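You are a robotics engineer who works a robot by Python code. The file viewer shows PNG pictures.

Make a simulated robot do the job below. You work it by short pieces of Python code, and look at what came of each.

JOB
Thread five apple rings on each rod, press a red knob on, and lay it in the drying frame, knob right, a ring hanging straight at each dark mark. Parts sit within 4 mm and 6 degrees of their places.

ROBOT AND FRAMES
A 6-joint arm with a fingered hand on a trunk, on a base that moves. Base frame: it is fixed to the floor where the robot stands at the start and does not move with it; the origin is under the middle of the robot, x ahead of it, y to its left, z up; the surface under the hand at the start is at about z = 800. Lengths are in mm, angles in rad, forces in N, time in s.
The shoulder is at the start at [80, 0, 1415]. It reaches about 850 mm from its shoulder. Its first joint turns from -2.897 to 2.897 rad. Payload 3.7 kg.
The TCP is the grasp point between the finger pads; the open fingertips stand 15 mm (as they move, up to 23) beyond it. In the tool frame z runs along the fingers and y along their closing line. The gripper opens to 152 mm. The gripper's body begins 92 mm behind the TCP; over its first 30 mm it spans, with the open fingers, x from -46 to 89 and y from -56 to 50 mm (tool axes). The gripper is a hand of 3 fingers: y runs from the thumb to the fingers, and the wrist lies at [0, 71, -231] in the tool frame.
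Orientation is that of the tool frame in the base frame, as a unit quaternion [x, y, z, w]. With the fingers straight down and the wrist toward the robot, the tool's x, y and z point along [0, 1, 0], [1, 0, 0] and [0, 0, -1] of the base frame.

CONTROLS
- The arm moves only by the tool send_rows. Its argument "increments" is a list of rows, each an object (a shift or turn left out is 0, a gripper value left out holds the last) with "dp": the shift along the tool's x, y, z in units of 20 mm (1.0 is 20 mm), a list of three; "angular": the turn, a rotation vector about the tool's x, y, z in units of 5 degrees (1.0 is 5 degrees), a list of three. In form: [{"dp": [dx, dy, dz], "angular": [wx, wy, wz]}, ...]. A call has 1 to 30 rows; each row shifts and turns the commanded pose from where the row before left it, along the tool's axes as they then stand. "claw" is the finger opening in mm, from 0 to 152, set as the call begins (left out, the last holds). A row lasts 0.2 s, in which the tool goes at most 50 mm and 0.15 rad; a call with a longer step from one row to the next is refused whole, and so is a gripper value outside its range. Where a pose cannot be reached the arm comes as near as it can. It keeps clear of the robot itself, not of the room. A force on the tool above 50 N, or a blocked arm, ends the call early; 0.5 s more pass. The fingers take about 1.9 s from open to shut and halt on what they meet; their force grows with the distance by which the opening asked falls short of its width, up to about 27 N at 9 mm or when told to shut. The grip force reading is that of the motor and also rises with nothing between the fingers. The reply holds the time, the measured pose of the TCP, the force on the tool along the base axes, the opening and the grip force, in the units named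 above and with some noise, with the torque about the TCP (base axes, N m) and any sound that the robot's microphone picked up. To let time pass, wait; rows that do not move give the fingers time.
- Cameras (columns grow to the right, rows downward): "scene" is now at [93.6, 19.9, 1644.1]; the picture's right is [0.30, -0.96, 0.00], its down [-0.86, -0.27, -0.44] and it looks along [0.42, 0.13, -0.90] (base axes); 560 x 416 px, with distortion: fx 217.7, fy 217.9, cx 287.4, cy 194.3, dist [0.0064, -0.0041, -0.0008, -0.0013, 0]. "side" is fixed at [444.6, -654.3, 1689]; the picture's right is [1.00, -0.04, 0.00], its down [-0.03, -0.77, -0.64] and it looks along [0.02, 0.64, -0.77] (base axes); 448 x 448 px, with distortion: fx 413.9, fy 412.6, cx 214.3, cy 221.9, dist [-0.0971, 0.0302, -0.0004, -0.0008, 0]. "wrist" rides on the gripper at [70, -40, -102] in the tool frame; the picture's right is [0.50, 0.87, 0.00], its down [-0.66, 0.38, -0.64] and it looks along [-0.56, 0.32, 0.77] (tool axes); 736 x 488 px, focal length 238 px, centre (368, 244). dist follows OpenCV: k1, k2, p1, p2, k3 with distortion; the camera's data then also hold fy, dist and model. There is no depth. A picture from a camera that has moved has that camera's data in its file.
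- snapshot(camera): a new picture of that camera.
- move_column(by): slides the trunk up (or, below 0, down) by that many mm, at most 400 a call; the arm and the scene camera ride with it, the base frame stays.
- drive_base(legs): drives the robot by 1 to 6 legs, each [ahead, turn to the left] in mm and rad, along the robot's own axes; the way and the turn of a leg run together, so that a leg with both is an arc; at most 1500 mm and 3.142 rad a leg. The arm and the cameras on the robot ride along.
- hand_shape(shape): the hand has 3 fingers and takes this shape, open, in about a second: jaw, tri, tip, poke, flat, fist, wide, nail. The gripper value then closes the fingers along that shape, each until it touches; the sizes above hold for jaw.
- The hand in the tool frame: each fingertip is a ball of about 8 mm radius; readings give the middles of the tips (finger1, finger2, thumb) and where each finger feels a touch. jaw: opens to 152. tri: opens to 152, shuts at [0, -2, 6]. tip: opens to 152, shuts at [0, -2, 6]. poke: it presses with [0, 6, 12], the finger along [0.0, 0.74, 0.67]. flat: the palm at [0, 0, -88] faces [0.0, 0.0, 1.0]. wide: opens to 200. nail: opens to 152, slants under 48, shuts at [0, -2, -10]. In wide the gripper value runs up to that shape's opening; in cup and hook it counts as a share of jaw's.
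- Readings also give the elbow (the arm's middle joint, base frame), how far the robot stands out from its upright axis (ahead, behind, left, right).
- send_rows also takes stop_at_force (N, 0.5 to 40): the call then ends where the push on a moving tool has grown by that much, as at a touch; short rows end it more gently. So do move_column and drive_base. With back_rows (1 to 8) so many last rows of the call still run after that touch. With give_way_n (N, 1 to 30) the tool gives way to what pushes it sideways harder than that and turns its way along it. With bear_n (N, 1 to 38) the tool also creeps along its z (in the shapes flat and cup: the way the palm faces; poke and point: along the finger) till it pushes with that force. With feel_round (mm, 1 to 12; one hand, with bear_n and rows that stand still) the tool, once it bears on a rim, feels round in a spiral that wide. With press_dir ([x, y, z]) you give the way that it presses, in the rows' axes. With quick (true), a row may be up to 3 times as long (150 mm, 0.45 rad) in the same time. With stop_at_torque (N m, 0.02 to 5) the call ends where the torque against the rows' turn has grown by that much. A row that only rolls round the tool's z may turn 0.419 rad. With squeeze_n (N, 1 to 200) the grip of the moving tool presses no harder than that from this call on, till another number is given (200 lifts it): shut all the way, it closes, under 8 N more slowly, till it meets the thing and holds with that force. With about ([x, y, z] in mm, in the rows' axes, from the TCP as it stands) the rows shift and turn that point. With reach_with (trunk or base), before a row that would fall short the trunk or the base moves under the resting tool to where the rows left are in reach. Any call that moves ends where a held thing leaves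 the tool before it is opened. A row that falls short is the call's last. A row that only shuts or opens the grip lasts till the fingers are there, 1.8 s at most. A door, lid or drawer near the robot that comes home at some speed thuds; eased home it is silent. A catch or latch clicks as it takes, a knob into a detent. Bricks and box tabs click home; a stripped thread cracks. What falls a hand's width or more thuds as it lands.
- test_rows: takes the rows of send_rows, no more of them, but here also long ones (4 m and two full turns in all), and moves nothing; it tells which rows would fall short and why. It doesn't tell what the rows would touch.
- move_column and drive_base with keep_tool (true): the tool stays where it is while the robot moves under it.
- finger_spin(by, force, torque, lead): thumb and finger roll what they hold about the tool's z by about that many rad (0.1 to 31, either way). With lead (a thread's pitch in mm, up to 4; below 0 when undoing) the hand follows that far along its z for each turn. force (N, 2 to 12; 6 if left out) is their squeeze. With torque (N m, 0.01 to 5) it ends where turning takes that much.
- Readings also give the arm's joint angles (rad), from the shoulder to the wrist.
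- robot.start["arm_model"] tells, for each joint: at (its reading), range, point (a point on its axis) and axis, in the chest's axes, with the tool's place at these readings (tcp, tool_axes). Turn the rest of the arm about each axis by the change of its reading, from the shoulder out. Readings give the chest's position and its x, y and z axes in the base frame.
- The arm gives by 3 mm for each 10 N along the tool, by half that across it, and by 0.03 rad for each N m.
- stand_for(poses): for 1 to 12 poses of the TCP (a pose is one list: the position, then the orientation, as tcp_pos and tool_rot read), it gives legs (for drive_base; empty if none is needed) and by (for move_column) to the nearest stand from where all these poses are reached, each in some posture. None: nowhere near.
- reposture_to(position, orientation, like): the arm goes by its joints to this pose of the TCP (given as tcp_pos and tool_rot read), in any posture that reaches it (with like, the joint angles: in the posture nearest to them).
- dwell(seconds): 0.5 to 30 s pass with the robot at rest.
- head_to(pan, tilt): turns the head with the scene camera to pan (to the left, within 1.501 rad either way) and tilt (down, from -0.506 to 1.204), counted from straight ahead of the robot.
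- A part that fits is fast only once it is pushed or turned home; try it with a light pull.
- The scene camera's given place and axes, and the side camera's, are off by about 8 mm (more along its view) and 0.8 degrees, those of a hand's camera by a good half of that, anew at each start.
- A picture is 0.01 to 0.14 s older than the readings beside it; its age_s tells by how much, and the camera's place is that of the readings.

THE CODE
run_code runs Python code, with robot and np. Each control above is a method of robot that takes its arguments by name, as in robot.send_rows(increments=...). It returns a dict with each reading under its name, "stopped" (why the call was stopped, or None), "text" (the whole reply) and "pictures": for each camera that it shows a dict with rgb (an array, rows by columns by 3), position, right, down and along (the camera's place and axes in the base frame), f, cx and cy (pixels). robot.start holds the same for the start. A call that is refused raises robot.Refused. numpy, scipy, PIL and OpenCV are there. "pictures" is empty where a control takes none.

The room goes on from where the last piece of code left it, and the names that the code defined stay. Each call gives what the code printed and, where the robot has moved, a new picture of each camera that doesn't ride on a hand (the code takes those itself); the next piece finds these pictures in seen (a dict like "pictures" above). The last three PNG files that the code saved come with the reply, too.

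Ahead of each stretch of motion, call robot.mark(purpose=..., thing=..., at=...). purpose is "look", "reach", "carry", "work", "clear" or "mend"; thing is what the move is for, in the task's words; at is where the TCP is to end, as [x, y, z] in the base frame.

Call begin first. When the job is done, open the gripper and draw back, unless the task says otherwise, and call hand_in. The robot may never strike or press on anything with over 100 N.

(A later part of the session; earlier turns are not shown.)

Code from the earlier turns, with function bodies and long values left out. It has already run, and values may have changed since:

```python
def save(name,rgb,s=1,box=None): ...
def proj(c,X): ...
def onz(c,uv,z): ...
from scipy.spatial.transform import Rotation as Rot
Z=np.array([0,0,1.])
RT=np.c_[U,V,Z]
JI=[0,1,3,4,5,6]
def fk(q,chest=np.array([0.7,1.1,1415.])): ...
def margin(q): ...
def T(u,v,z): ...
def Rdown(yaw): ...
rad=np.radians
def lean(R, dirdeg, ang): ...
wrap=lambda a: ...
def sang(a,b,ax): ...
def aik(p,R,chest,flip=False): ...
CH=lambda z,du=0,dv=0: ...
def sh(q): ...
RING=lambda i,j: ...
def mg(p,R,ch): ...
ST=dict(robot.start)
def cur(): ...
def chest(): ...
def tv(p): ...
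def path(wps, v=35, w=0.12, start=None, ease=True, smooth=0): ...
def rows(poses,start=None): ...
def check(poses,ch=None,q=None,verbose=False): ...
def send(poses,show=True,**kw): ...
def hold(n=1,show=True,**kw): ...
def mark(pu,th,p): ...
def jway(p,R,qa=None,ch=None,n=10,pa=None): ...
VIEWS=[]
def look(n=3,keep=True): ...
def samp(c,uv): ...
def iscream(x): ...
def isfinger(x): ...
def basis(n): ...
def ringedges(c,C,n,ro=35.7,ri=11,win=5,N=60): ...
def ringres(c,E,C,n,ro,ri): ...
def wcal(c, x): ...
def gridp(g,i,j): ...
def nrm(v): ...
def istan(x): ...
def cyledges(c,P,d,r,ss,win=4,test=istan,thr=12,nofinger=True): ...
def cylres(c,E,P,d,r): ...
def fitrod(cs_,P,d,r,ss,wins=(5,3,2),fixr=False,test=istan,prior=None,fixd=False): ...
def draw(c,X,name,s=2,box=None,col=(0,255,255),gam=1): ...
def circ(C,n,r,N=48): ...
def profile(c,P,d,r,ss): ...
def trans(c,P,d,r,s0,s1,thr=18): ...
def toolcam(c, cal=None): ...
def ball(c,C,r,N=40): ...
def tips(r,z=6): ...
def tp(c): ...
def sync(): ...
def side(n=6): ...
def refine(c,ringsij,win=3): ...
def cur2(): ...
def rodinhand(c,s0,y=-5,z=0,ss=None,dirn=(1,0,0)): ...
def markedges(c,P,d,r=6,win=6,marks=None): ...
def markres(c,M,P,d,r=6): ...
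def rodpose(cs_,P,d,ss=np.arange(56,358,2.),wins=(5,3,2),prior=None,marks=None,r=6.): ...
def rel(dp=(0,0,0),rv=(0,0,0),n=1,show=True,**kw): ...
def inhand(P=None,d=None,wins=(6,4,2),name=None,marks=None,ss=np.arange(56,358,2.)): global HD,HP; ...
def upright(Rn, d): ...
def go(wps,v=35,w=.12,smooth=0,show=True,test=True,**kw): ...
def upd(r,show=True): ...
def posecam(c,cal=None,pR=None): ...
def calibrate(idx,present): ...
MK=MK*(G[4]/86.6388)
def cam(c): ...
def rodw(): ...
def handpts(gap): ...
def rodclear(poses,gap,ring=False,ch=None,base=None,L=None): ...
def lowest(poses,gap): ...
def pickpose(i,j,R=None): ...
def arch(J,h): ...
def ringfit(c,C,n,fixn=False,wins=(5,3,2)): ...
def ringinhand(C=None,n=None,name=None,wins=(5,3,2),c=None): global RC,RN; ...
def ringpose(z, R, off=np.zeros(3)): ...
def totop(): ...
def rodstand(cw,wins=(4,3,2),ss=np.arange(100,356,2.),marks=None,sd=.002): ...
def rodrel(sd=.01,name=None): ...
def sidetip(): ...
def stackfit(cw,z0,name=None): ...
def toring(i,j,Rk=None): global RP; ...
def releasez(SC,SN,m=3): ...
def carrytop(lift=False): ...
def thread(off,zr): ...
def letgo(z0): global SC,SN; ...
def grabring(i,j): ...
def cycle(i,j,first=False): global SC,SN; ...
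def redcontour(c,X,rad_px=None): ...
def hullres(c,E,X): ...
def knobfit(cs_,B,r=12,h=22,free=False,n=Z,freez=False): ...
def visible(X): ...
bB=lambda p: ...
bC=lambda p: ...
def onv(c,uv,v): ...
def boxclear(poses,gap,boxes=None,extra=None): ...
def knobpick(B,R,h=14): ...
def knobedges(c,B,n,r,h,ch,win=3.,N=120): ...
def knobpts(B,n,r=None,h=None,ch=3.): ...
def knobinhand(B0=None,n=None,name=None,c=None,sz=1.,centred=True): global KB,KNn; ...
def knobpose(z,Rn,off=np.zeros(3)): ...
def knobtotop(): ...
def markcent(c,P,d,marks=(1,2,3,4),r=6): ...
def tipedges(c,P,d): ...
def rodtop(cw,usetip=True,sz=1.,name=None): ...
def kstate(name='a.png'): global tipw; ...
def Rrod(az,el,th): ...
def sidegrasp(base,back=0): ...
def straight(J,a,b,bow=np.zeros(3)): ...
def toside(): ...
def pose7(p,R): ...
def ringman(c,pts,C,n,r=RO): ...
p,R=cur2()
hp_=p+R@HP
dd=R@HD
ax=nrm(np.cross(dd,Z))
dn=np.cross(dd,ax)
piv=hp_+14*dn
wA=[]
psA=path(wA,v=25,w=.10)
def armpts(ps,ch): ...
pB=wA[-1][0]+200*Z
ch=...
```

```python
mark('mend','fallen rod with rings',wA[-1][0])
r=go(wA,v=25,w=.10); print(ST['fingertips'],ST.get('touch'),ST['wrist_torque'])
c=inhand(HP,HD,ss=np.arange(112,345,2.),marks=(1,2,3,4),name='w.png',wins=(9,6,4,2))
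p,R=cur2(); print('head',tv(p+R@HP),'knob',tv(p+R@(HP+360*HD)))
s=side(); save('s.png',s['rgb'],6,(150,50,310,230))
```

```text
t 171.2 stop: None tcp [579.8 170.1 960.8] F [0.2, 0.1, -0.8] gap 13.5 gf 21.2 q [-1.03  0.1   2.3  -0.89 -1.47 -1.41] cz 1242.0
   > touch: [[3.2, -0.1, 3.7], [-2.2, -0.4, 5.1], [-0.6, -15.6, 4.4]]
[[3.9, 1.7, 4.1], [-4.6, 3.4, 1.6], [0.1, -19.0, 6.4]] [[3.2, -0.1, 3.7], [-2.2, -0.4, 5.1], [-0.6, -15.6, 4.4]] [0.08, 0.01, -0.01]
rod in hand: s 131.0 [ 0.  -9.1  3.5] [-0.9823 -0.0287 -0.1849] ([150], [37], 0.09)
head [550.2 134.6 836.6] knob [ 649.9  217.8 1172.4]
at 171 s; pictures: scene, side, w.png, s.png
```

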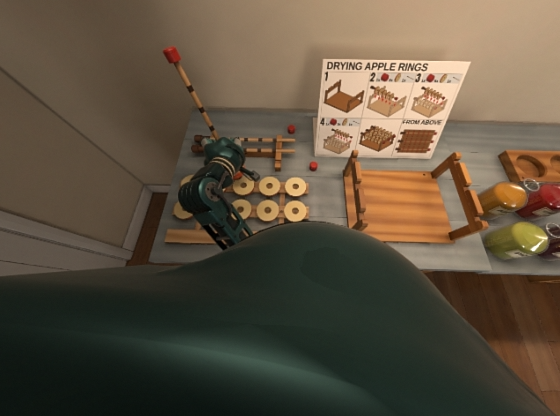

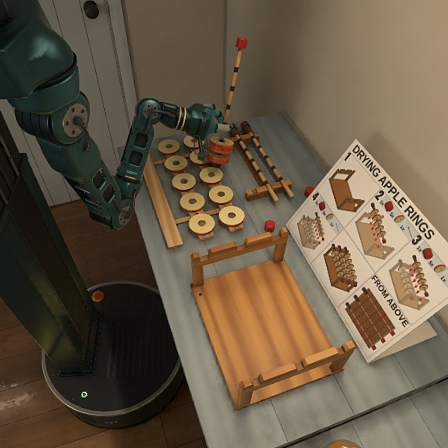

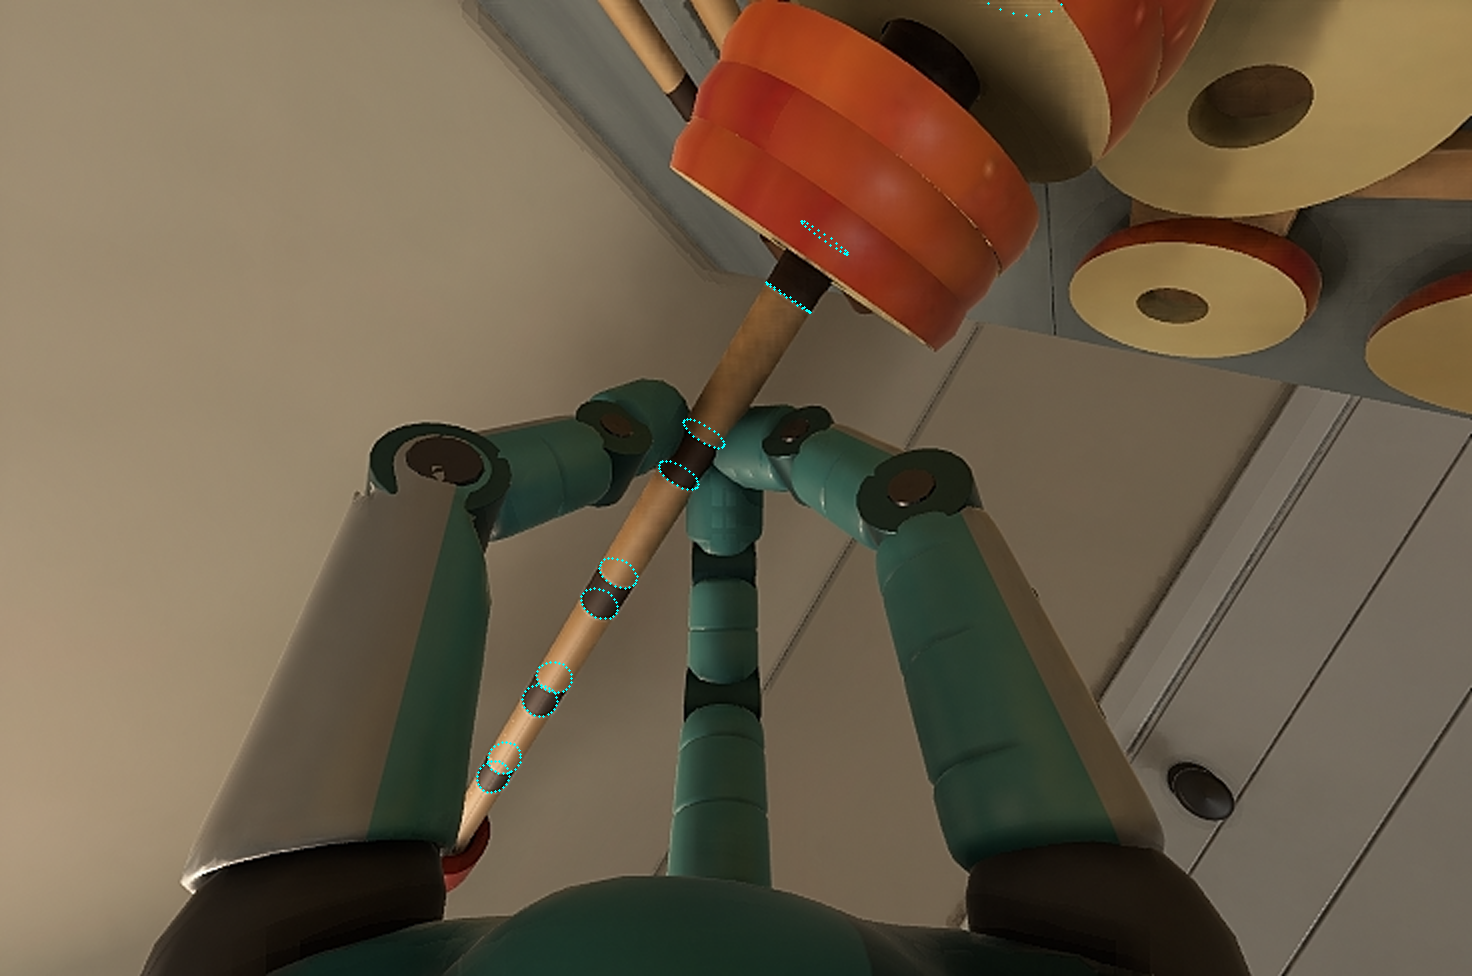

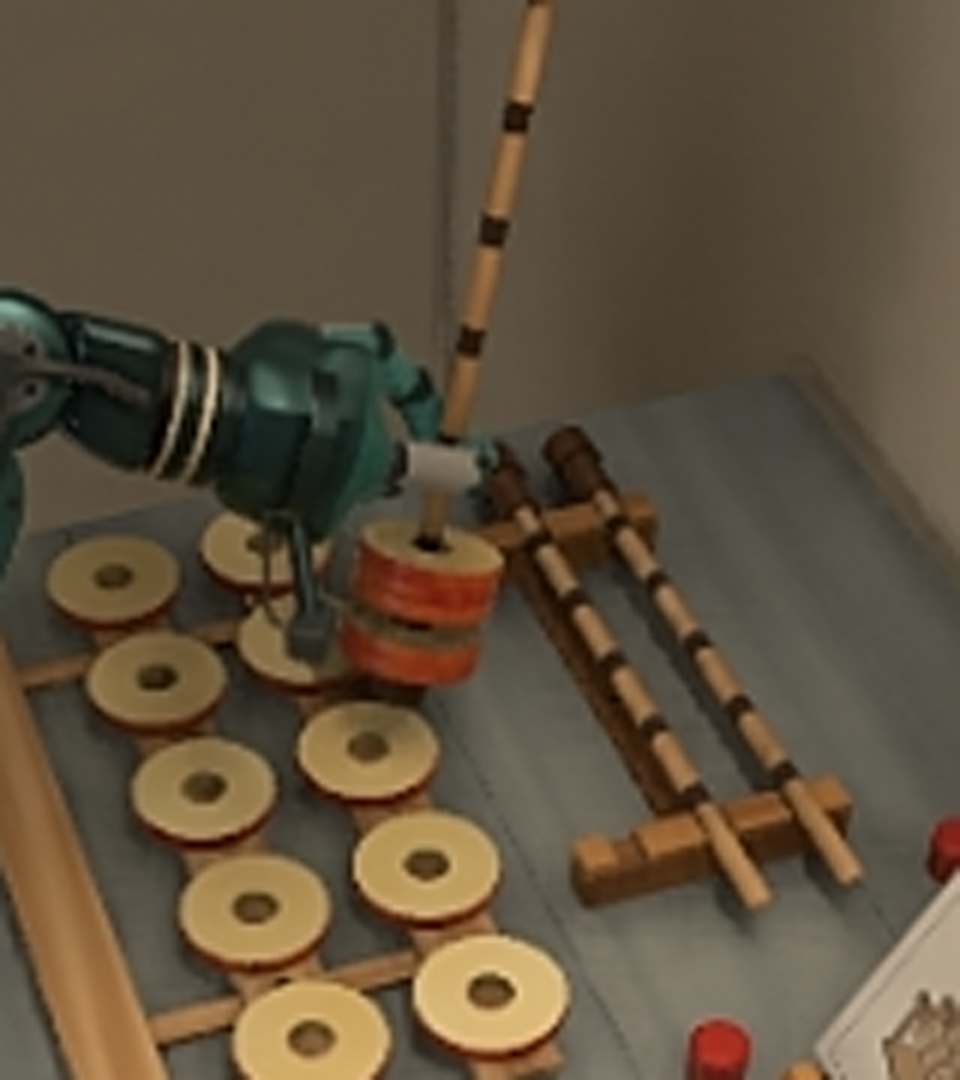

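```python
def vis(c,X):
    cw=cam(c); z=(X-cw['position'])@cw['along']; uv=proj(cw,X)[0]
    return z>30 and 10<uv[0]<726 and 10<uv[1]<478, uv.round(), int(np.linalg.norm(X-cw['position']))
for i,c in enumerate(VIEWS):
    o=[vis(c,T(u,v,925)) for u,v in ((394,-231),(570,-231),(394,-534),(570,-534))]
    if sum(x[0] for x in o)>=1 and (i==0 or np.linalg.norm(c['p']-VIEWS[i-1]['p'])>15): print(i,tv(c['p']),[(x[1].tolist(),x[2]) if x[0] else None for x in o])
s=side(16)
save('s1.png',s['rgb'],10,(183,222,298,305)); save('s2.png',s['rgb'],9,(228,335,362,415))
```

```text
0 [ 499.5  333.3 1066.3] [([267.0, 371.0], 689), ([340.0, 378.0], 688), ([270.0, 410.0], 977), ([325.0, 414.0], 976)]
15 [603.6  96.1 961.5] [([599.0, 336.0], 461), ([500.0, 238.0], 432), ([590.0, 277.0], 747), ([529.0, 221.0], 730)]
17 [600.3  97.6 943. ] [([610.0, 329.0], 459), ([507.0, 230.0], 430), ([594.0, 273.0], 747), ([532.0, 217.0], 730)]
64 [ 312.6 -196.5  864.2] [([205.0, 359.0], 166), ([188.0, 388.0], 341), None, None]
68 [ 362.4 -128.4  849.6] [None, ([11.0, 427.0], 283), None, None]
at 171 s; pictures: s1.png, s2.png
```

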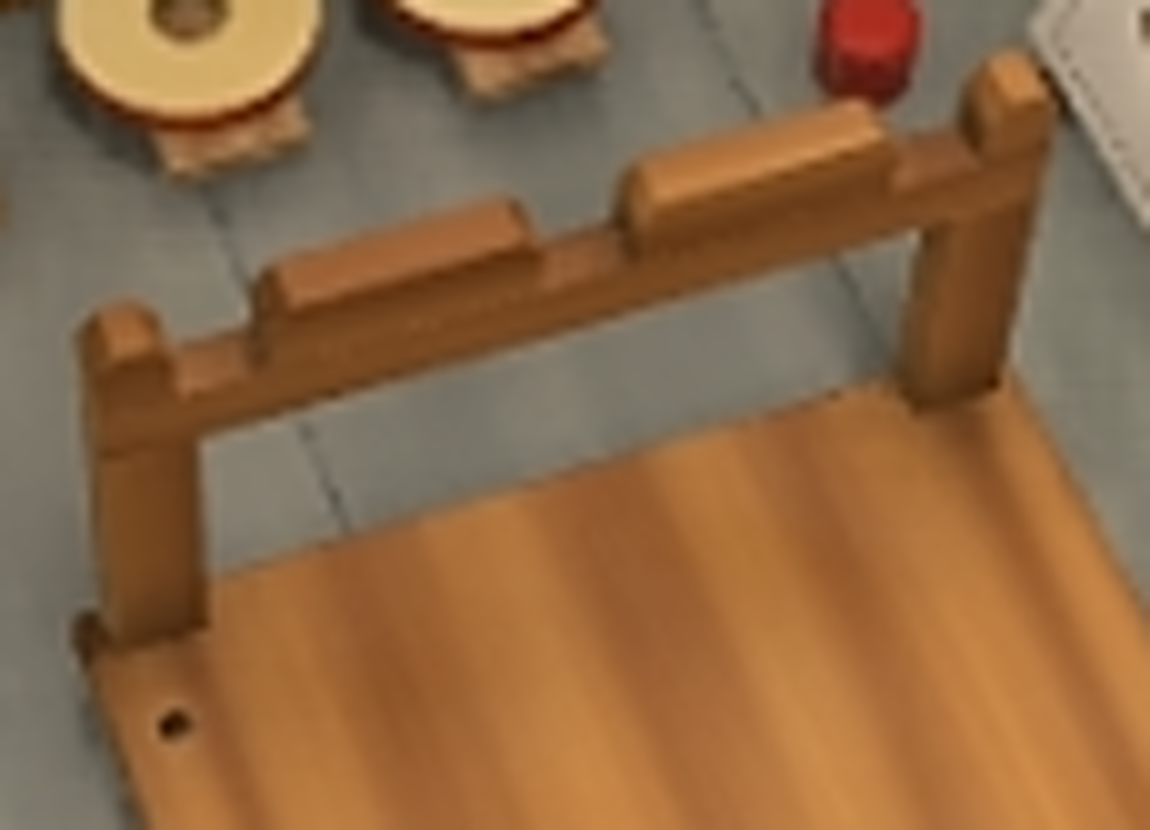

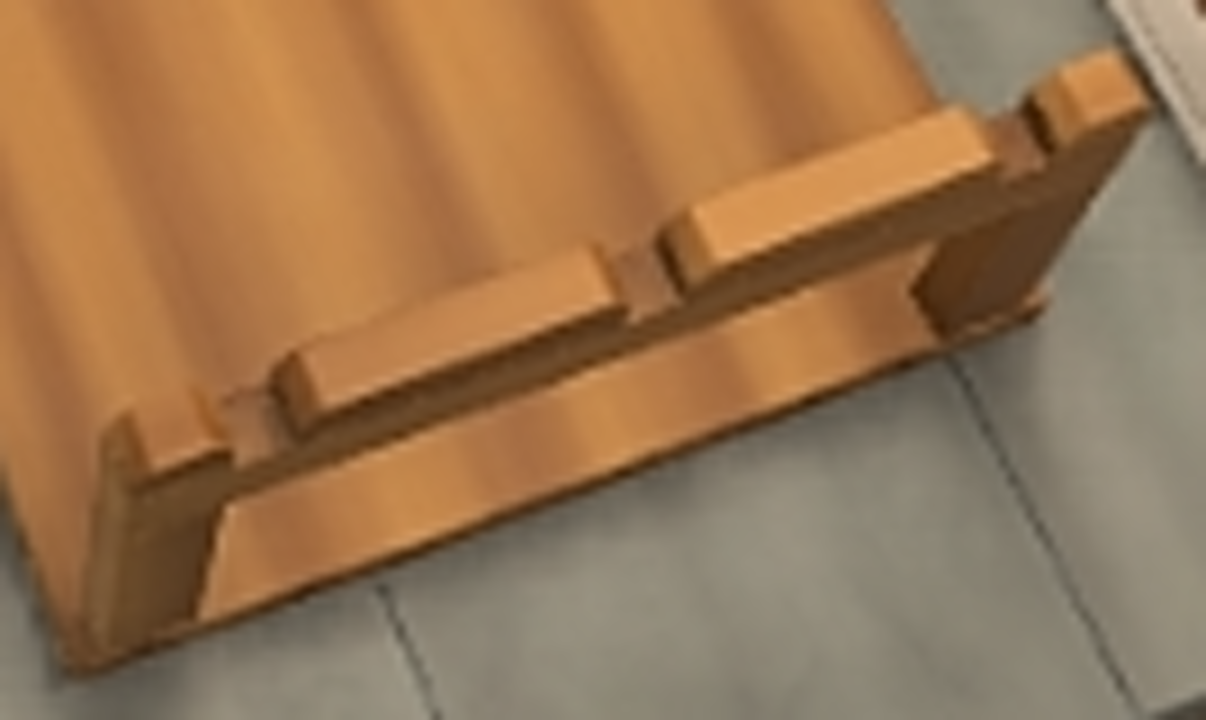

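```python
def px(p,s_,o): return (np.array(p,float)+.5)/s_-.5+o
for nm,pts,s_,o,z in (('Lin',[(180,397),(257,373),(545,289),(625,263),(895,193),(970,169)],10,(183,222),914),('Lout',[(545,245),(615,225),(900,146),(960,129)],10,(183,222),914),('Rout',[(235,466),(281,449),(630,323),(673,306),(1003,183),(1044,168)],9,(228,335),918),('Rtop',[(325,408),(612,288),(712,262),(985,153),(300,350),(585,245),(690,207),(958,105)],9,(228,335),935)):
    print(nm,[tv(onz(s,px(p,s_,o),z)[0])[:2].tolist() for p in pts])
def wall(v0,v1,us,w,zf,zt=935,ch_=5,u0=362,u1=603):
    prof=[(u0,810),(u0,zt)]
    for u in us: prof+=[(u-w/2-ch_,zt),(u-w/2,zt-ch_),(u-w/2,zf),(u+w/2,zf),(u+w/2,zt-ch_),(u+w/2+ch_,zt)]
    prof+=[(u1,zt),(u1,810)]; X=[]
    for v in (v0,v1):
        for a_,b_ in zip(prof[:-1],prof[1:]):
            n=max(2,int(np.hypot(a_[0]-b_[0],a_[1]-b_[1])/2.5))
            X+=[T(a_[0]+(b_[0]-a_[0])*t,v,a_[1]+(b_[1]-a_[1])*t) for t in np.linspace(0,1,n)]
    return np.array(X)
US_=(394,482.3,570.5); X=np.r_[wall(-224,-239,US_,21,914),wall(-526,-542,US_,13,918)]
draw(cam(VIEWS[17]),X,'a.png',7,(480,190,660,370),gam=.8)
draw(cam(VIEWS[64]),X,'b.png',4,(60,260,330,488),gam=.8)
draw(s,X,'s.png',6,(180,220,365,415))
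```

```text
Lin [[380.0, -237.7], [398.6, -237.1], [469.1, -236.6], [489.4, -235.8], [557.3, -237.9], [577.1, -237.2]]
Lout [[473.7, -224.8], [491.3, -224.7], [564.3, -225.3], [580.0, -225.4]]
Rout [[384.9, -540.5], [395.2, -540.4], [474.8, -540.7], [485.0, -540.5], [564.6, -540.7], [574.7, -540.8]]
Rtop [[403.3, -540.4], [469.2, -537.4], [491.3, -539.5], [557.0, -538.1], [403.3, -527.6], [468.0, -527.1], [492.4, -527.2], [556.9, -526.5]]
at 171 s; pictures: a.png, b.png, s.png
```

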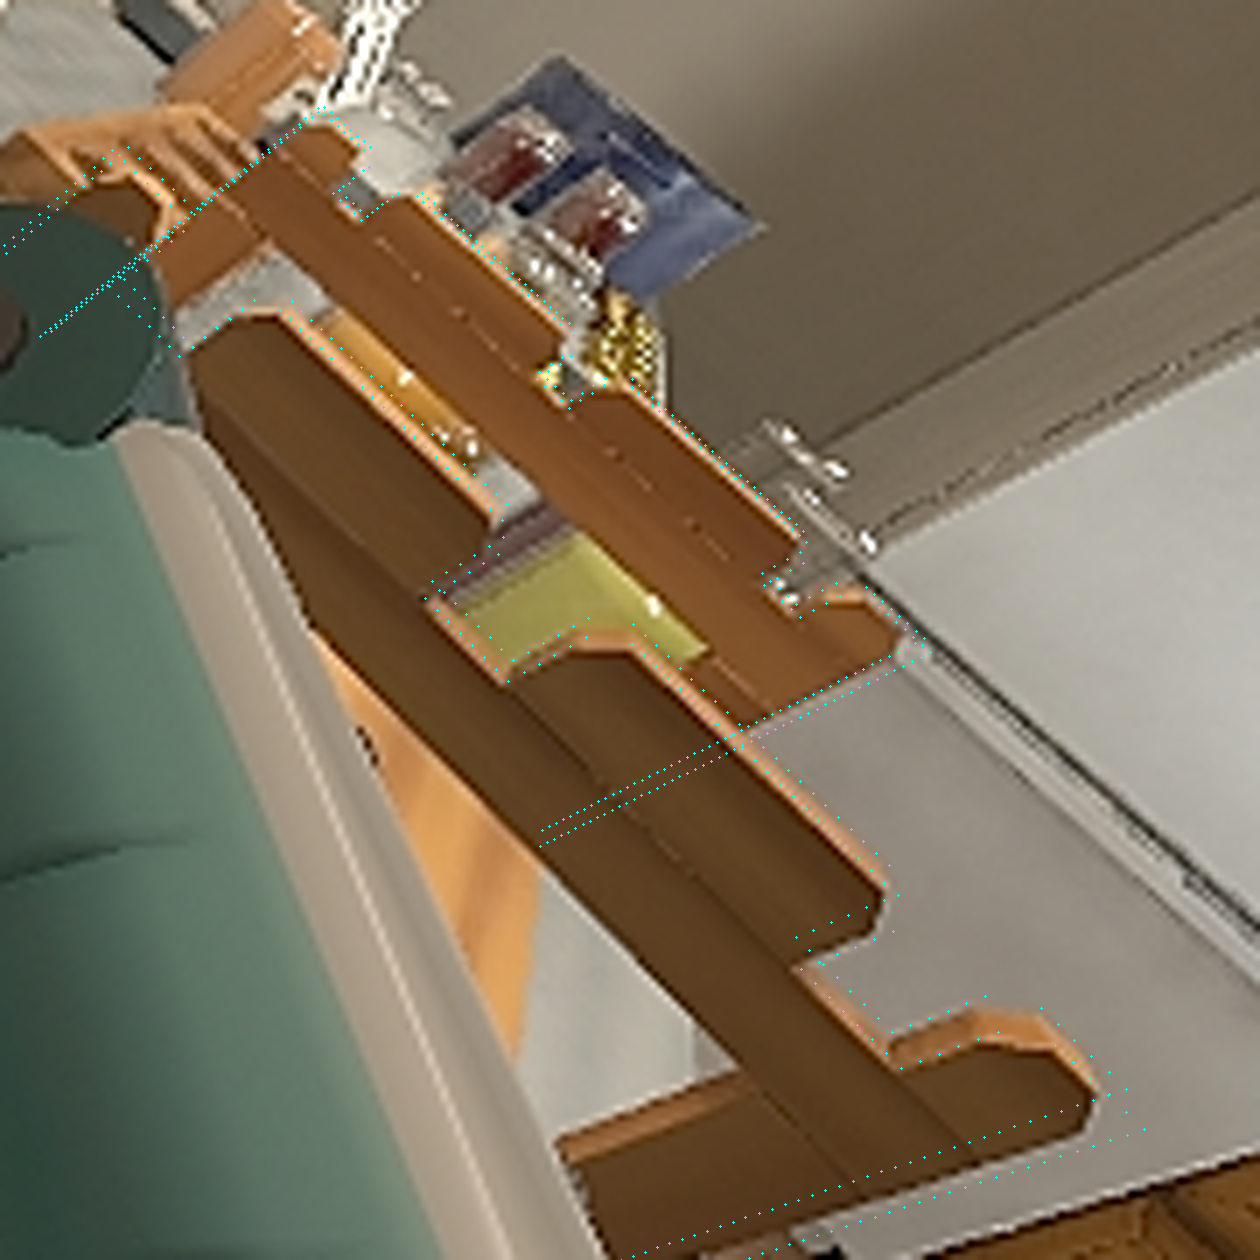

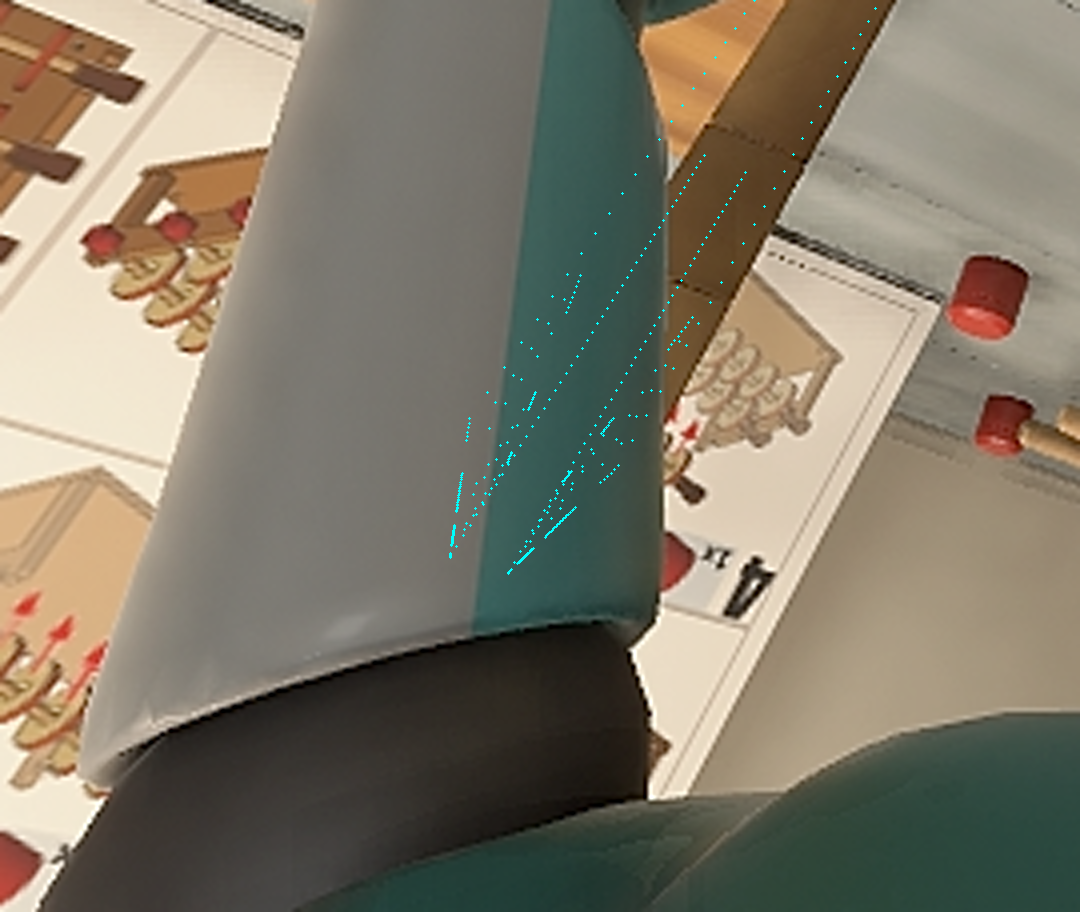

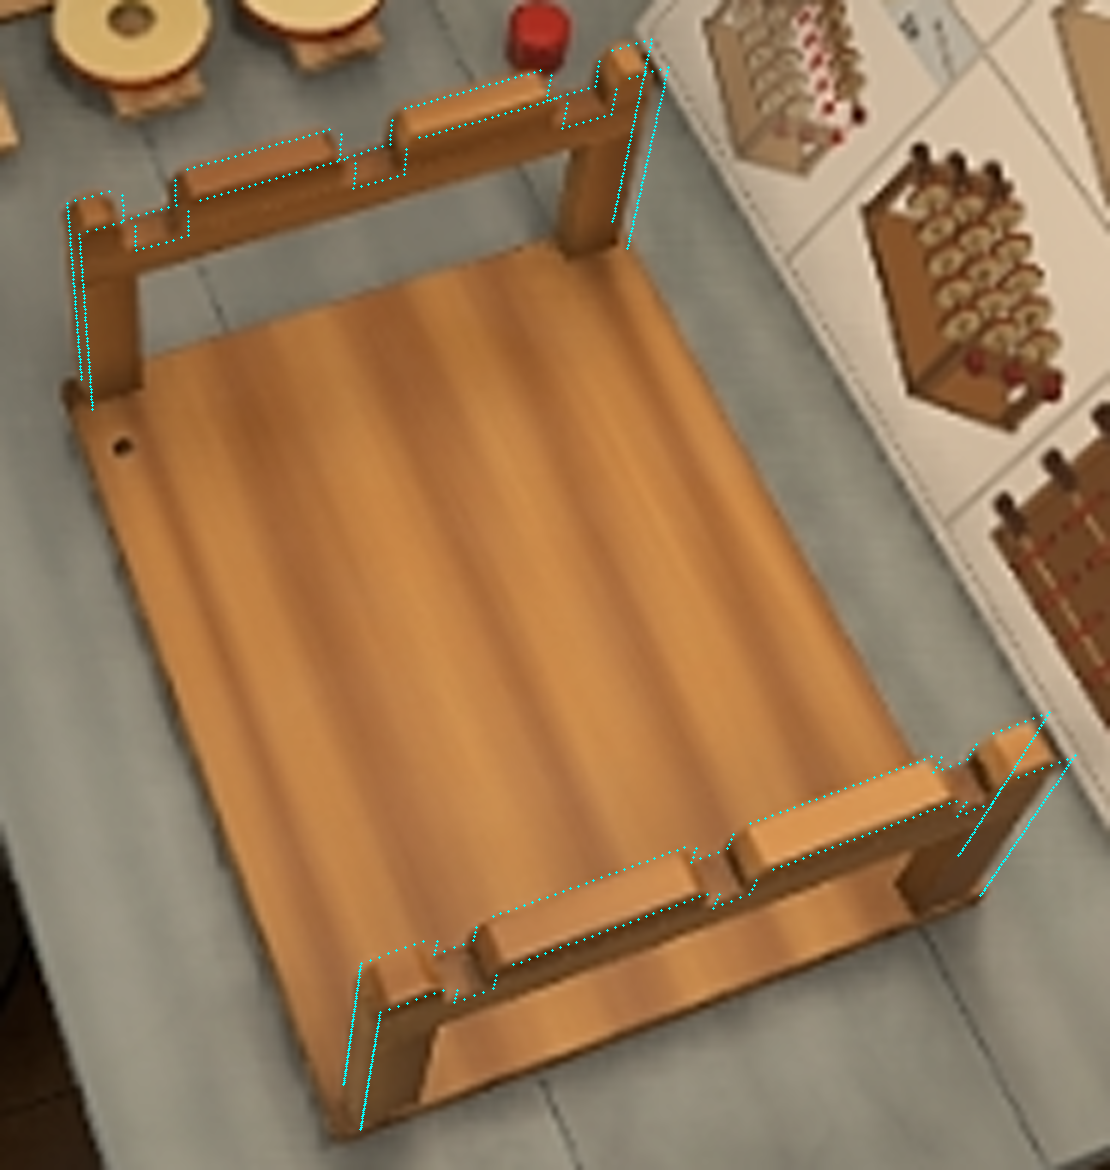

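```python
SLOT=(391.3,481.3,571.3); VS_=lambda s:-197.25-s
def ginfo():
    s0=-HP[0]/HD[0]; g=HP+s0*HD; xr=HD*np.sign(HD[0]); zr=nrm(Z-xr*xr[2]); return s0,g,np.c_[xr,np.cross(zr,xr),zr]
def rodat(u,v,z,az,el,th):
    s0,g,Q=ginfo(); R=Rrod(az,el,th)@Q.T; return T(u,v,z)-R@g,R
def rodinfo():
    p,R=cur2(); s0,g,Q=ginfo(); d=(R@HD)@RT; print('grasp',tv(p+R@g),'head',tv(p+R@HP),'knob',tv(p+R@(HP+360*HD)),'az',round(np.degrees(np.arctan2(d[1],d[0])),1),'el',round(np.degrees(np.arcsin(d[2])),1))
ch=chest()+[0,0,230]; p,R=cur2(); st=(p+230*Z,R)
wB=[rodat(580,50,1160,150,-62,-60),rodat(560,-100,1135,95,-15,-78),rodat(490,-240,1140,82,50,-68)]
ps=path(wB,v=40,w=.13,start=st,smooth=1.5); check(ps,ch,verbose=True)
s0,g,Q=ginfo()
print([round(float((R_@Q[:,2])@-Z),2) for _,R_ in ps]); print([tv(p_+R_@(HP+372*HD)).round().tolist() for p_,R_ in ps[::2]])
```

```text
[ 578.3  156.4 1186.7] [-0.97  0.06  2.33 -0.83 -1.46 -1.38]
[ 576.9  127.1 1180.4] [-0.84  0.    2.39 -0.68 -1.44 -1.34]
[ 575.5   97.9 1174.1] [-0.7  -0.06  2.43 -0.51 -1.41 -1.31]
[ 574.    71.3 1168.7] [-0.55 -0.1   2.45 -0.36 -1.38 -1.29]
[ 572.5   48.2 1164.4] [-0.44 -0.13  2.45 -0.24 -1.37 -1.25]
[ 570.8   28.5 1161.3] [-0.35 -0.16  2.45 -0.17 -1.38 -1.2 ]
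[ 569.1   11.2 1159. ] [-0.29 -0.18  2.46 -0.12 -1.39 -1.12]
[ 567.4   -6.1 1156.7] [-0.23 -0.19  2.46 -0.07 -1.42 -1.05]
[ 565.7  -23.4 1154.4] [-0.17 -0.2   2.46 -0.02 -1.44 -0.98]
[ 564.   -40.7 1152.1] [-0.1  -0.2   2.45  0.03 -1.48 -0.91]
[ 562.2  -58.  1149.8] [-0.04 -0.2   2.45  0.08 -1.51 -0.84]
[ 560.4  -75.3 1147.5] [ 0.03 -0.2   2.44  0.14 -1.56 -0.77]
[ 557.1  -92.3 1145.9] [ 0.11 -0.19  2.43  0.22 -1.61 -0.72]
[ 552.2 -109.  1144.9] [ 0.21 -0.17  2.42  0.33 -1.67 -0.7 ]
[ 545.6 -125.5 1144.7] [ 0.33 -0.14  2.39  0.46 -1.75 -0.68]
[ 538.  -141.8 1144.9] [ 0.45 -0.11  2.34  0.6  -1.83 -0.67]
[ 530.5 -158.1 1145.1] [ 0.55 -0.08  2.29  0.72 -1.9  -0.63]
[ 523.  -174.4 1145.2] [ 0.64 -0.04  2.22  0.83 -1.98 -0.59]
[ 515.4 -190.7 1145.4] [ 0.72 -0.    2.15  0.94 -2.04 -0.54]
[ 507.9 -207.  1145.6] [ 0.79  0.04  2.07  1.03 -2.09 -0.48]
[ 500.4 -223.3 1145.7] [ 0.85  0.08  1.99  1.12 -2.14 -0.42]
[ 492.8 -239.5 1145.9] [ 0.9   0.11  1.9   1.21 -2.19 -0.35]
[ 489.1 -247.7 1146. ] [ 0.92  0.13  1.85  1.25 -2.2  -0.31]
rows 23 margin -0.2 jump 0.17 end [ 0.92  0.13  1.85  1.25 -2.2  -0.31]
[0.34, 0.31, 0.28, 0.25, 0.22, 0.2, 0.18, 0.17, 0.16, 0.16, 0.16, 0.18, 0.19, 0.21, 0.22, 0.23, 0.23, 0.24, 0.24, 0.24, 0.24, 0.24, 0.24]
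[[657.0, 192.0, 1412.0], [670.0, 76.0, 1394.0], [676.0, -29.0, 1368.0], [667.0, -118.0, 1337.0], [648.0, -198.0, 1299.0], [620.0, -267.0, 1254.0], [589.0, -324.0, 1204.0], [562.0, -366.0, 1148.0], [538.0, -392.0, 1088.0], [514.0, -404.0, 1033.0], [488.0, -402.0, 985.0], [468.0, -393.0, 955.0]]
at 171 s; pictures: none, as the robot has not moved
```

```python
def mg(x,ch):
    q=aik(*x,ch); return -9 if q is None else round(float(margin(q)),2)
best=sorted([(mg(rodat(u,v,z,az,50,th),ch),u,v,z,az,th) for u in (480,520,560) for v in (-120,-180,-240) for z in (1130,1160) for az in (40,50,60,70,80) for th in (-60,-75,-90)],reverse=True)
print(best[:12])
for el,z in ((0,1000),(-15,960),(0,924)):
    print(el,z,[(th,mg(rodat(391,-328,z,90,el,th),ch)) for th in (-20,-30,-45,-60,-70,-80)])
wB=[rodat(575,50,1160,150,-62,-62),rodat(560,-80,1135,85,-15,-80),rodat(520,-190,1135,55,50,-75)]
ps=path(wB,v=40,w=.13,start=st,smooth=1.5); check(ps,ch)
print([round(float((R_@Q[:,2])@-Z),2) for _,R_ in ps]); print([tv(p_+R_@(HP+372*HD)).round().tolist() for p_,R_ in ps[::2]],tv(ps[-1][0]+ps[-1][1]@(HP+372*HD)))
```

```text
[(0.62, 560, -240, 1130, 70, -90), (0.58, 560, -180, 1130, 80, -90), (0.55, 520, -240, 1130, 70, -90), (0.54, 560, -240, 1130, 60, -90), (0.52, 560, -240, 1160, 70, -90), (0.51, 560, -180, 1130, 70, -90), (0.51, 560, -240, 1130, 60, -75), (0.5, 560, -240, 1130, 50, -90), (0.49, 560, -120, 1130, 80, -90), (0.49, 560, -180, 1160, 80, -90), (0.49, 560, -240, 1130, 40, -90), (0.48, 560, -120, 1130, 40, -90)]
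0 1000 [(-20, -0.31), (-30, -0.24), (-45, -0.09), (-60, 0.08), (-70, 0.18), (-80, 0.27)]
-15 960 [(-20, -0.06), (-30, 0.06), (-45, 0.26), (-60, 0.43), (-70, 0.51), (-80, 0.56)]
0 924 [(-20, -0.05), (-30, 0.04), (-45, 0.19), (-60, 0.35), (-70, 0.44), (-80, 0.51)]
rows 24 margin 0.1 jump 0.19 end [ 0.59 -0.36  2.26  1.01 -1.37 -0.08]
[0.34, 0.31, 0.27, 0.24, 0.2, 0.17, 0.14, 0.13, 0.11, 0.11, 0.12, 0.13, 0.14, 0.15, 0.15, 0.14, 0.13, 0.13, 0.13, 0.13, 0.14, 0.15, 0.16, 0.17]
[[656.0, 191.0, 1412.0], [667.0, 74.0, 1394.0], [669.0, -29.0, 1368.0], [656.0, -112.0, 1340.0], [631.0, -184.0, 1305.0], [599.0, -246.0, 1264.0], [560.0, -294.0, 1219.0], [523.0, -328.0, 1167.0], [492.0, -348.0, 1110.0], [466.0, -353.0, 1053.0], [446.0, -344.0, 1002.0], [433.0, -324.0, 959.0]] [ 431.1 -316.9  950.3]
at 171 s; pictures: none, as the robot has not moved
```

```python
mark('carry','rod with rings',T(391,-328,924))
r=upd(robot.move_column(by=230))
r=hold(1,squeeze_n=16) if False else None
c=inhand(HP,HD,ss=np.arange(100,345,2.),marks=(1,2,3,4),wins=(9,6,4,2)); print(ST['fingertips']); rodinfo()
wB=[rodat(585,40,1155,148,-62,-62),rodat(575,-90,1130,85,-12,-82)]
ps=path(wB,v=40,w=.13,smooth=1.5); check(ps)
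assert abs(ginfo()[1][2]-3.5)<1.5 and abs(HD[2])<.3
r=go(wB,v=40,w=.13,smooth=1.5,squeeze_n=17); print(ST['fingertips'],ST['wrist_torque'])
c=inhand(HP,HD,ss=np.arange(100,345,2.),marks=(1,2,3,4),name='w.png',wins=(14,9,6,4,2)); rodinfo()
```

```text
t 174.6 stop: None tcp [ 580.1  170.8 1188.5] F [-0.1, -0.1, -1.9] gap 13.5 gf 20.7 q [-1.03  0.1   2.3  -0.89 -1.47 -1.41] cz 1471.3
   > touch: [[2.3, 0.2, 5.0], [-1.4, 0.3, 4.0], [0.1, -15.1, 5.5]]
rod in hand: s 130.7 [ 0.  -9.   3.8] [-0.9815 -0.0321 -0.189 ] ([156], [29], 0.18)
[[3.9, 1.7, 4.1], [-4.4, 3.3, 1.7], [0.1, -19.0, 6.4]]
grasp [ 586.5  164.9 1187. ] head [ 550.3  135.1 1065. ] knob [ 649.9  217.  1401.1] az 39.4 el 69.0
rows 15 margin 0.14 jump 0.18 end [-0.09 -0.24  2.39  0.04 -1.44 -0.38]
t 178.0 stop: None tcp [ 574.6  -88.2 1138.7] F [-0.4, -0.5, -1.7] gap 13.6 gf 17.4 q [-0.09 -0.24  2.39  0.04 -1.44 -0.37] cz 1471.3
   > touch: [[1.9, -0.2, 3.9], [-2.3, 0.1, 2.7], [0.2, -15.3, 4.8]]
[[3.9, 1.7, 4.1], [-5.6, 3.8, 2.3], [0.1, -19.0, 6.4]] [-0.09, -0.03, 0.01]
rod in hand: s 131.0 [ 0.  -9.2  3.6] [-0.9879  0.037  -0.1508] ([153], [35], 0.15)
grasp [ 575.7  -89.4 1128.9] head [ 580.9   36.7 1093.8] knob [ 566.6 -309.8 1190.4] az -92.4 el 15.6
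at 178 s; pictures: scene, side, w.png
```

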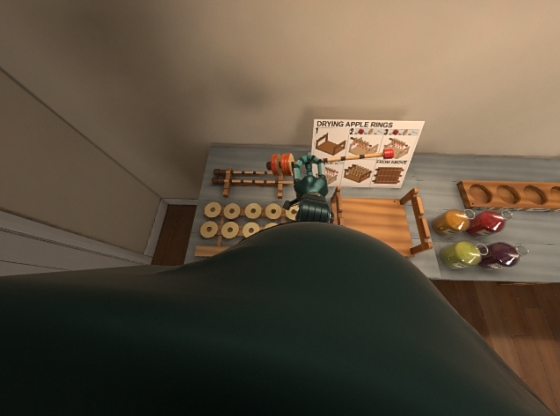

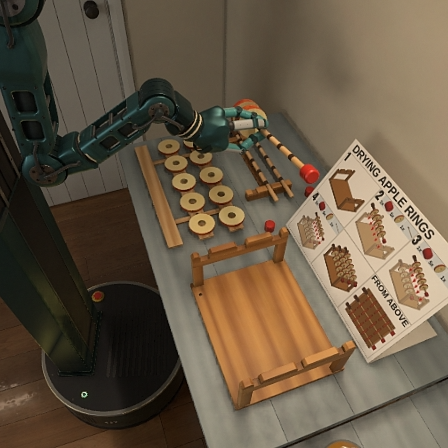

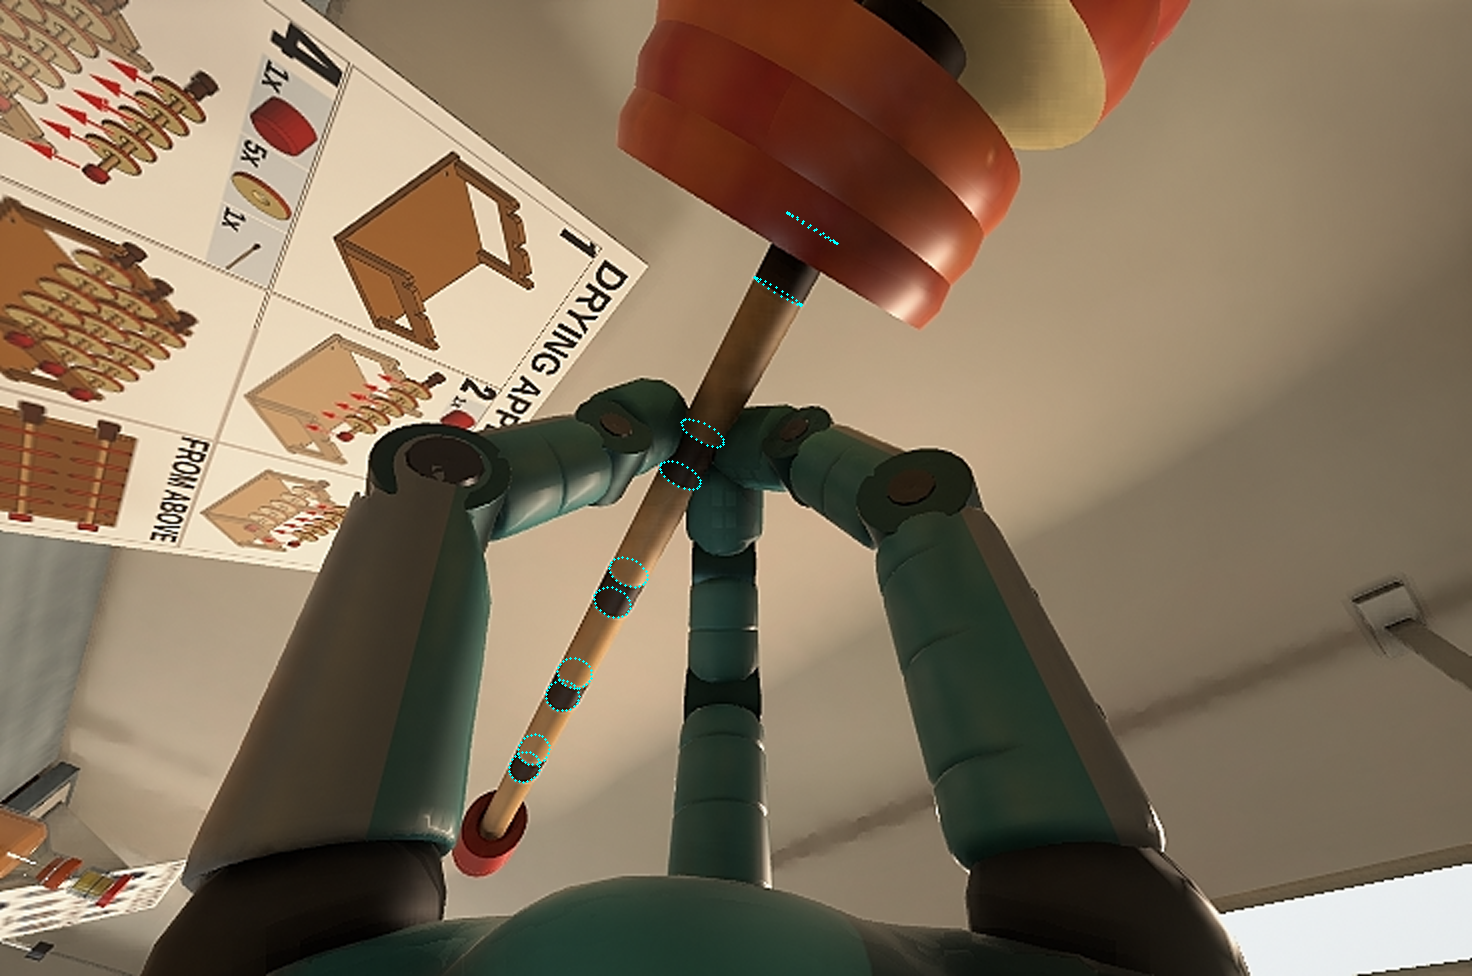

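```python
wB=[rodat(535,-215,1135,66,48,-85)]
ps=path(wB,v=40,w=.13); check(ps); print(tv(ps[-1][0]+ps[-1][1]@(HP+372*HD)))
r=go(wB,v=40,w=.13); print(ST['fingertips'],ST['wrist_torque'])
c=inhand(HP,HD,ss=np.arange(140,345,2.),marks=(2,3,4),name='w.png',wins=(14,9,6,4,2)); rodinfo()
s=side(3); save('s.png',s['rgb'],5,(190,70,370,270))
```

```text
rows 11 margin 0.18 jump 0.13 end [ 0.65 -0.27  2.12  1.11 -1.39 -0.21]
[ 469.4 -362.3  955.9]
t 180.6 stop: None tcp [ 527.5 -222.  1141.9] F [0.2, 1.0, -2.7] gap 13.3 gf 17.0 q [ 0.66 -0.27  2.13  1.11 -1.39 -0.21] cz 1471.3
   > touch: [[1.7, -0.8, 3.6], [-2.5, -0.8, 1.7], [1.3, -14.7, 4.8]]
[[3.9, 1.7, 4.1], [-5.6, 3.8, 2.3], [0.1, -19.0, 6.4]] [-0.04, 0.01, -0.03]
rod in hand: s 132.0 [ 0.  -9.3  2.3] [-0.9799  0.0563 -0.1912] ([136], [30], 0.15)
grasp [ 531.5 -216.3 1136.5] head [ 573.4 -136.  1232.5] knob [ 459.2 -355.1  970.7] az -117.5 el -46.7
at 181 s; pictures: scene, side, w.png, s.png
```

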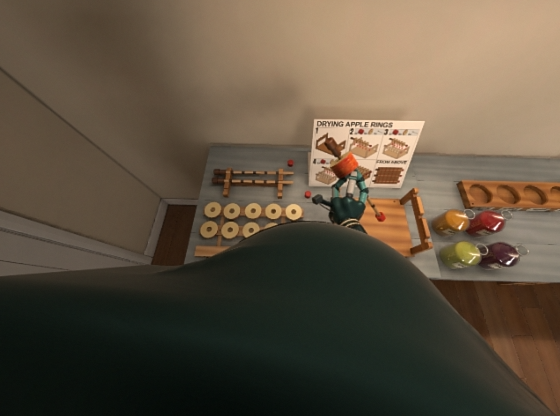

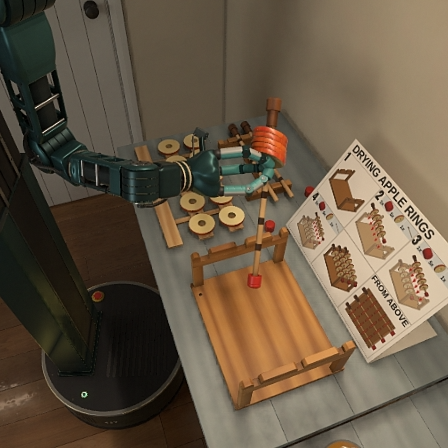

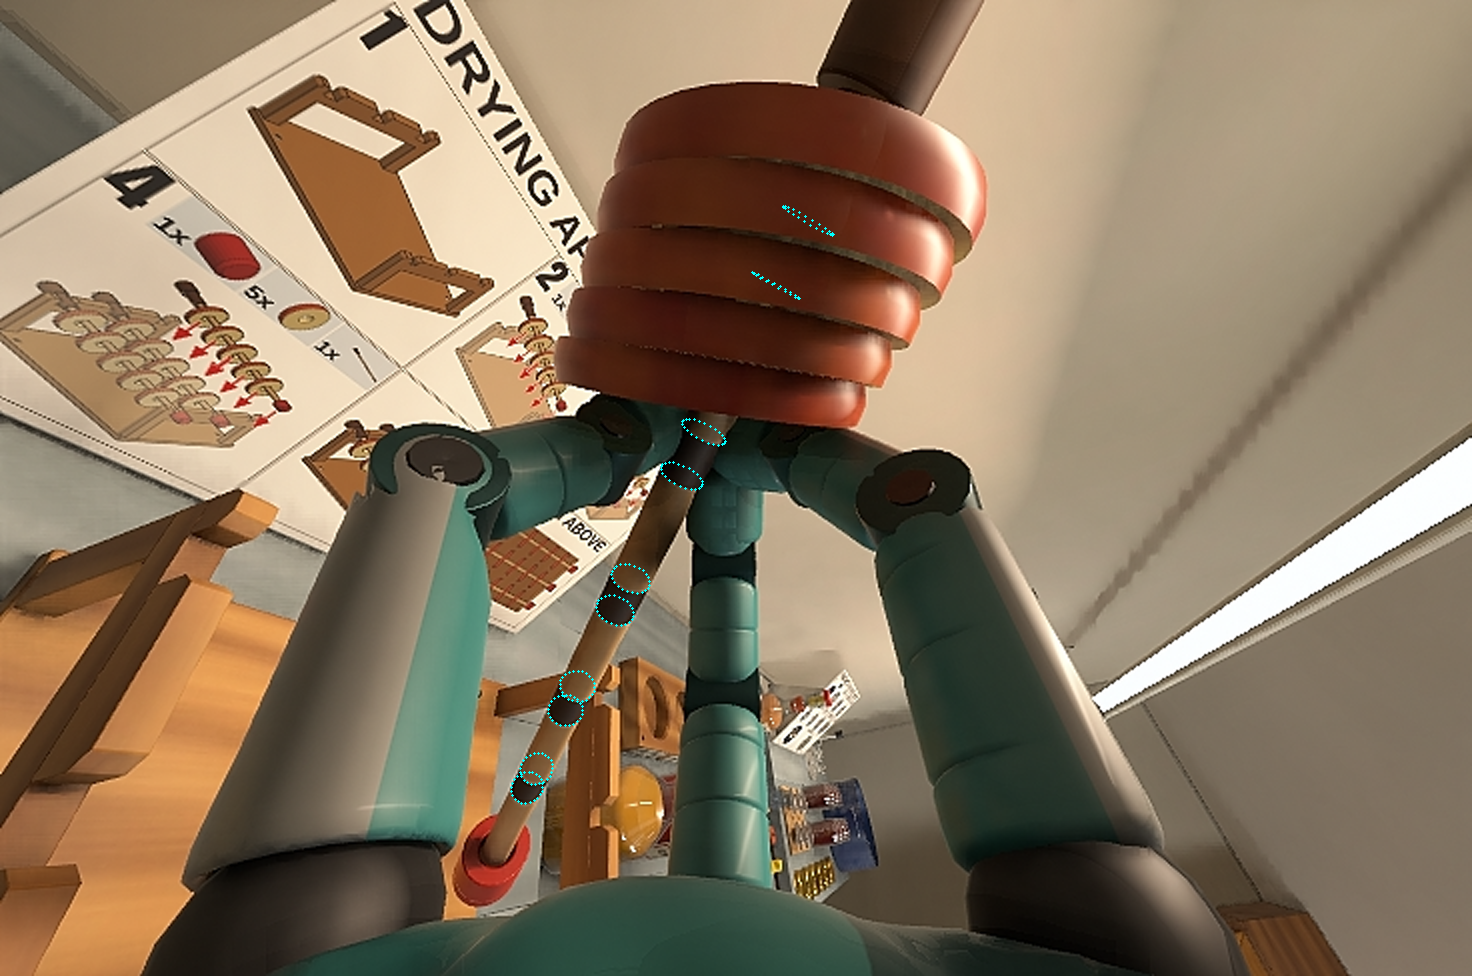

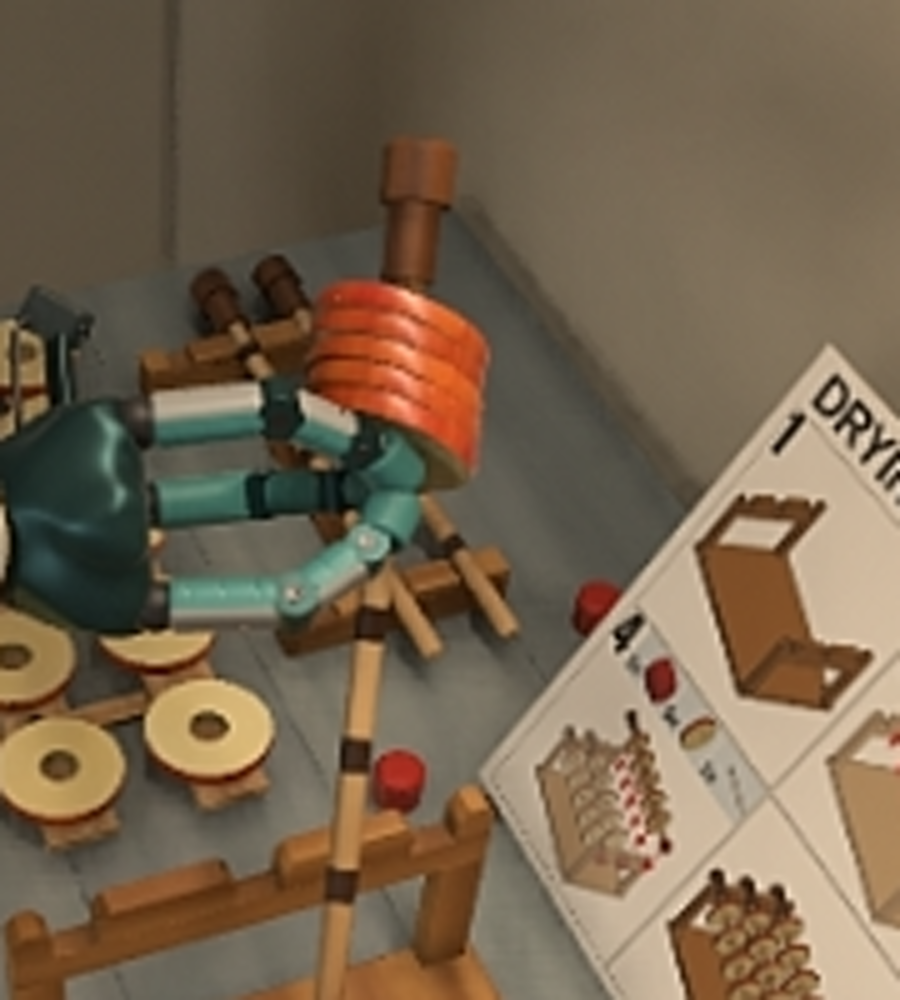

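```python
wB=[rodat(450,-290,1060,82,12,-78),rodat(SLOT[0],VS_(132),962,90,0,-70)]
ps=path(wB,v=36,w=.12,smooth=1.5); check(ps); kn=np.array([tv(p_+R_@(HP+360*HD)) for p_,R_ in ps]); print(kn[::2].round().tolist()); print(boxclear(ps,14))
assert kn[:,2].min()>955
r=go(wB,v=36,w=.12,smooth=1.5,squeeze_n=13); print(ST['fingertips'],ST['wrist_torque'])
c=inhand(HP,HD,ss=np.arange(140,345,2.),marks=(1,2,3,4),name='w.png',wins=(14,9,6,4,2)); rodinfo()
s=side(3); p,R=cur2(); draw(s,np.concatenate([circ(p+R@(HP+HD*s_),R@HD,6,12) for s_ in MK]),'s.png',5,(150,190,330,420))
```

```text
rows 11 margin 0.13 jump 0.14 end [ 1.17  0.09  1.54  0.53 -1.75 -1.53]
[[454.0, -369.0, 972.0], [436.0, -424.0, 982.0], [425.0, -472.0, 996.0], [415.0, -511.0, 1002.0], [402.0, -539.0, 984.0], [391.0, -557.0, 962.0]]
[150, 140, 127, 115, 104, 94, 84, 76, 72, 78, 78]
t 183.3 stop: None tcp [ 393.7 -330.5  970.1] F [0.7, 0.1, -2.2] gap 13.4 gf 12.4 q [ 1.18  0.1   1.52  0.53 -1.74 -1.54] cz 1471.7
   > touch: [[2.3, -0.8, 4.2], [-3.9, -0.1, 3.4], [1.0, -15.2, 5.3]]
[[3.9, 1.7, 4.1], [-5.6, 3.8, 2.3], [-0.3, -20.3, 7.5]] [-0.04, -0.02, 0.03]
rod in hand: s 131.8 [ 0.  -9.5  3. ] [-0.9757  0.0595 -0.2108] ([162], [30], 0.15)
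grasp [ 392.5 -328.5  960.9] head [ 393.8 -196.7  959.6] knob [ 390.1 -556.7  963.2] az -90.6 el 0.6
at 183 s; pictures: scene, side, w.png, s.png
```

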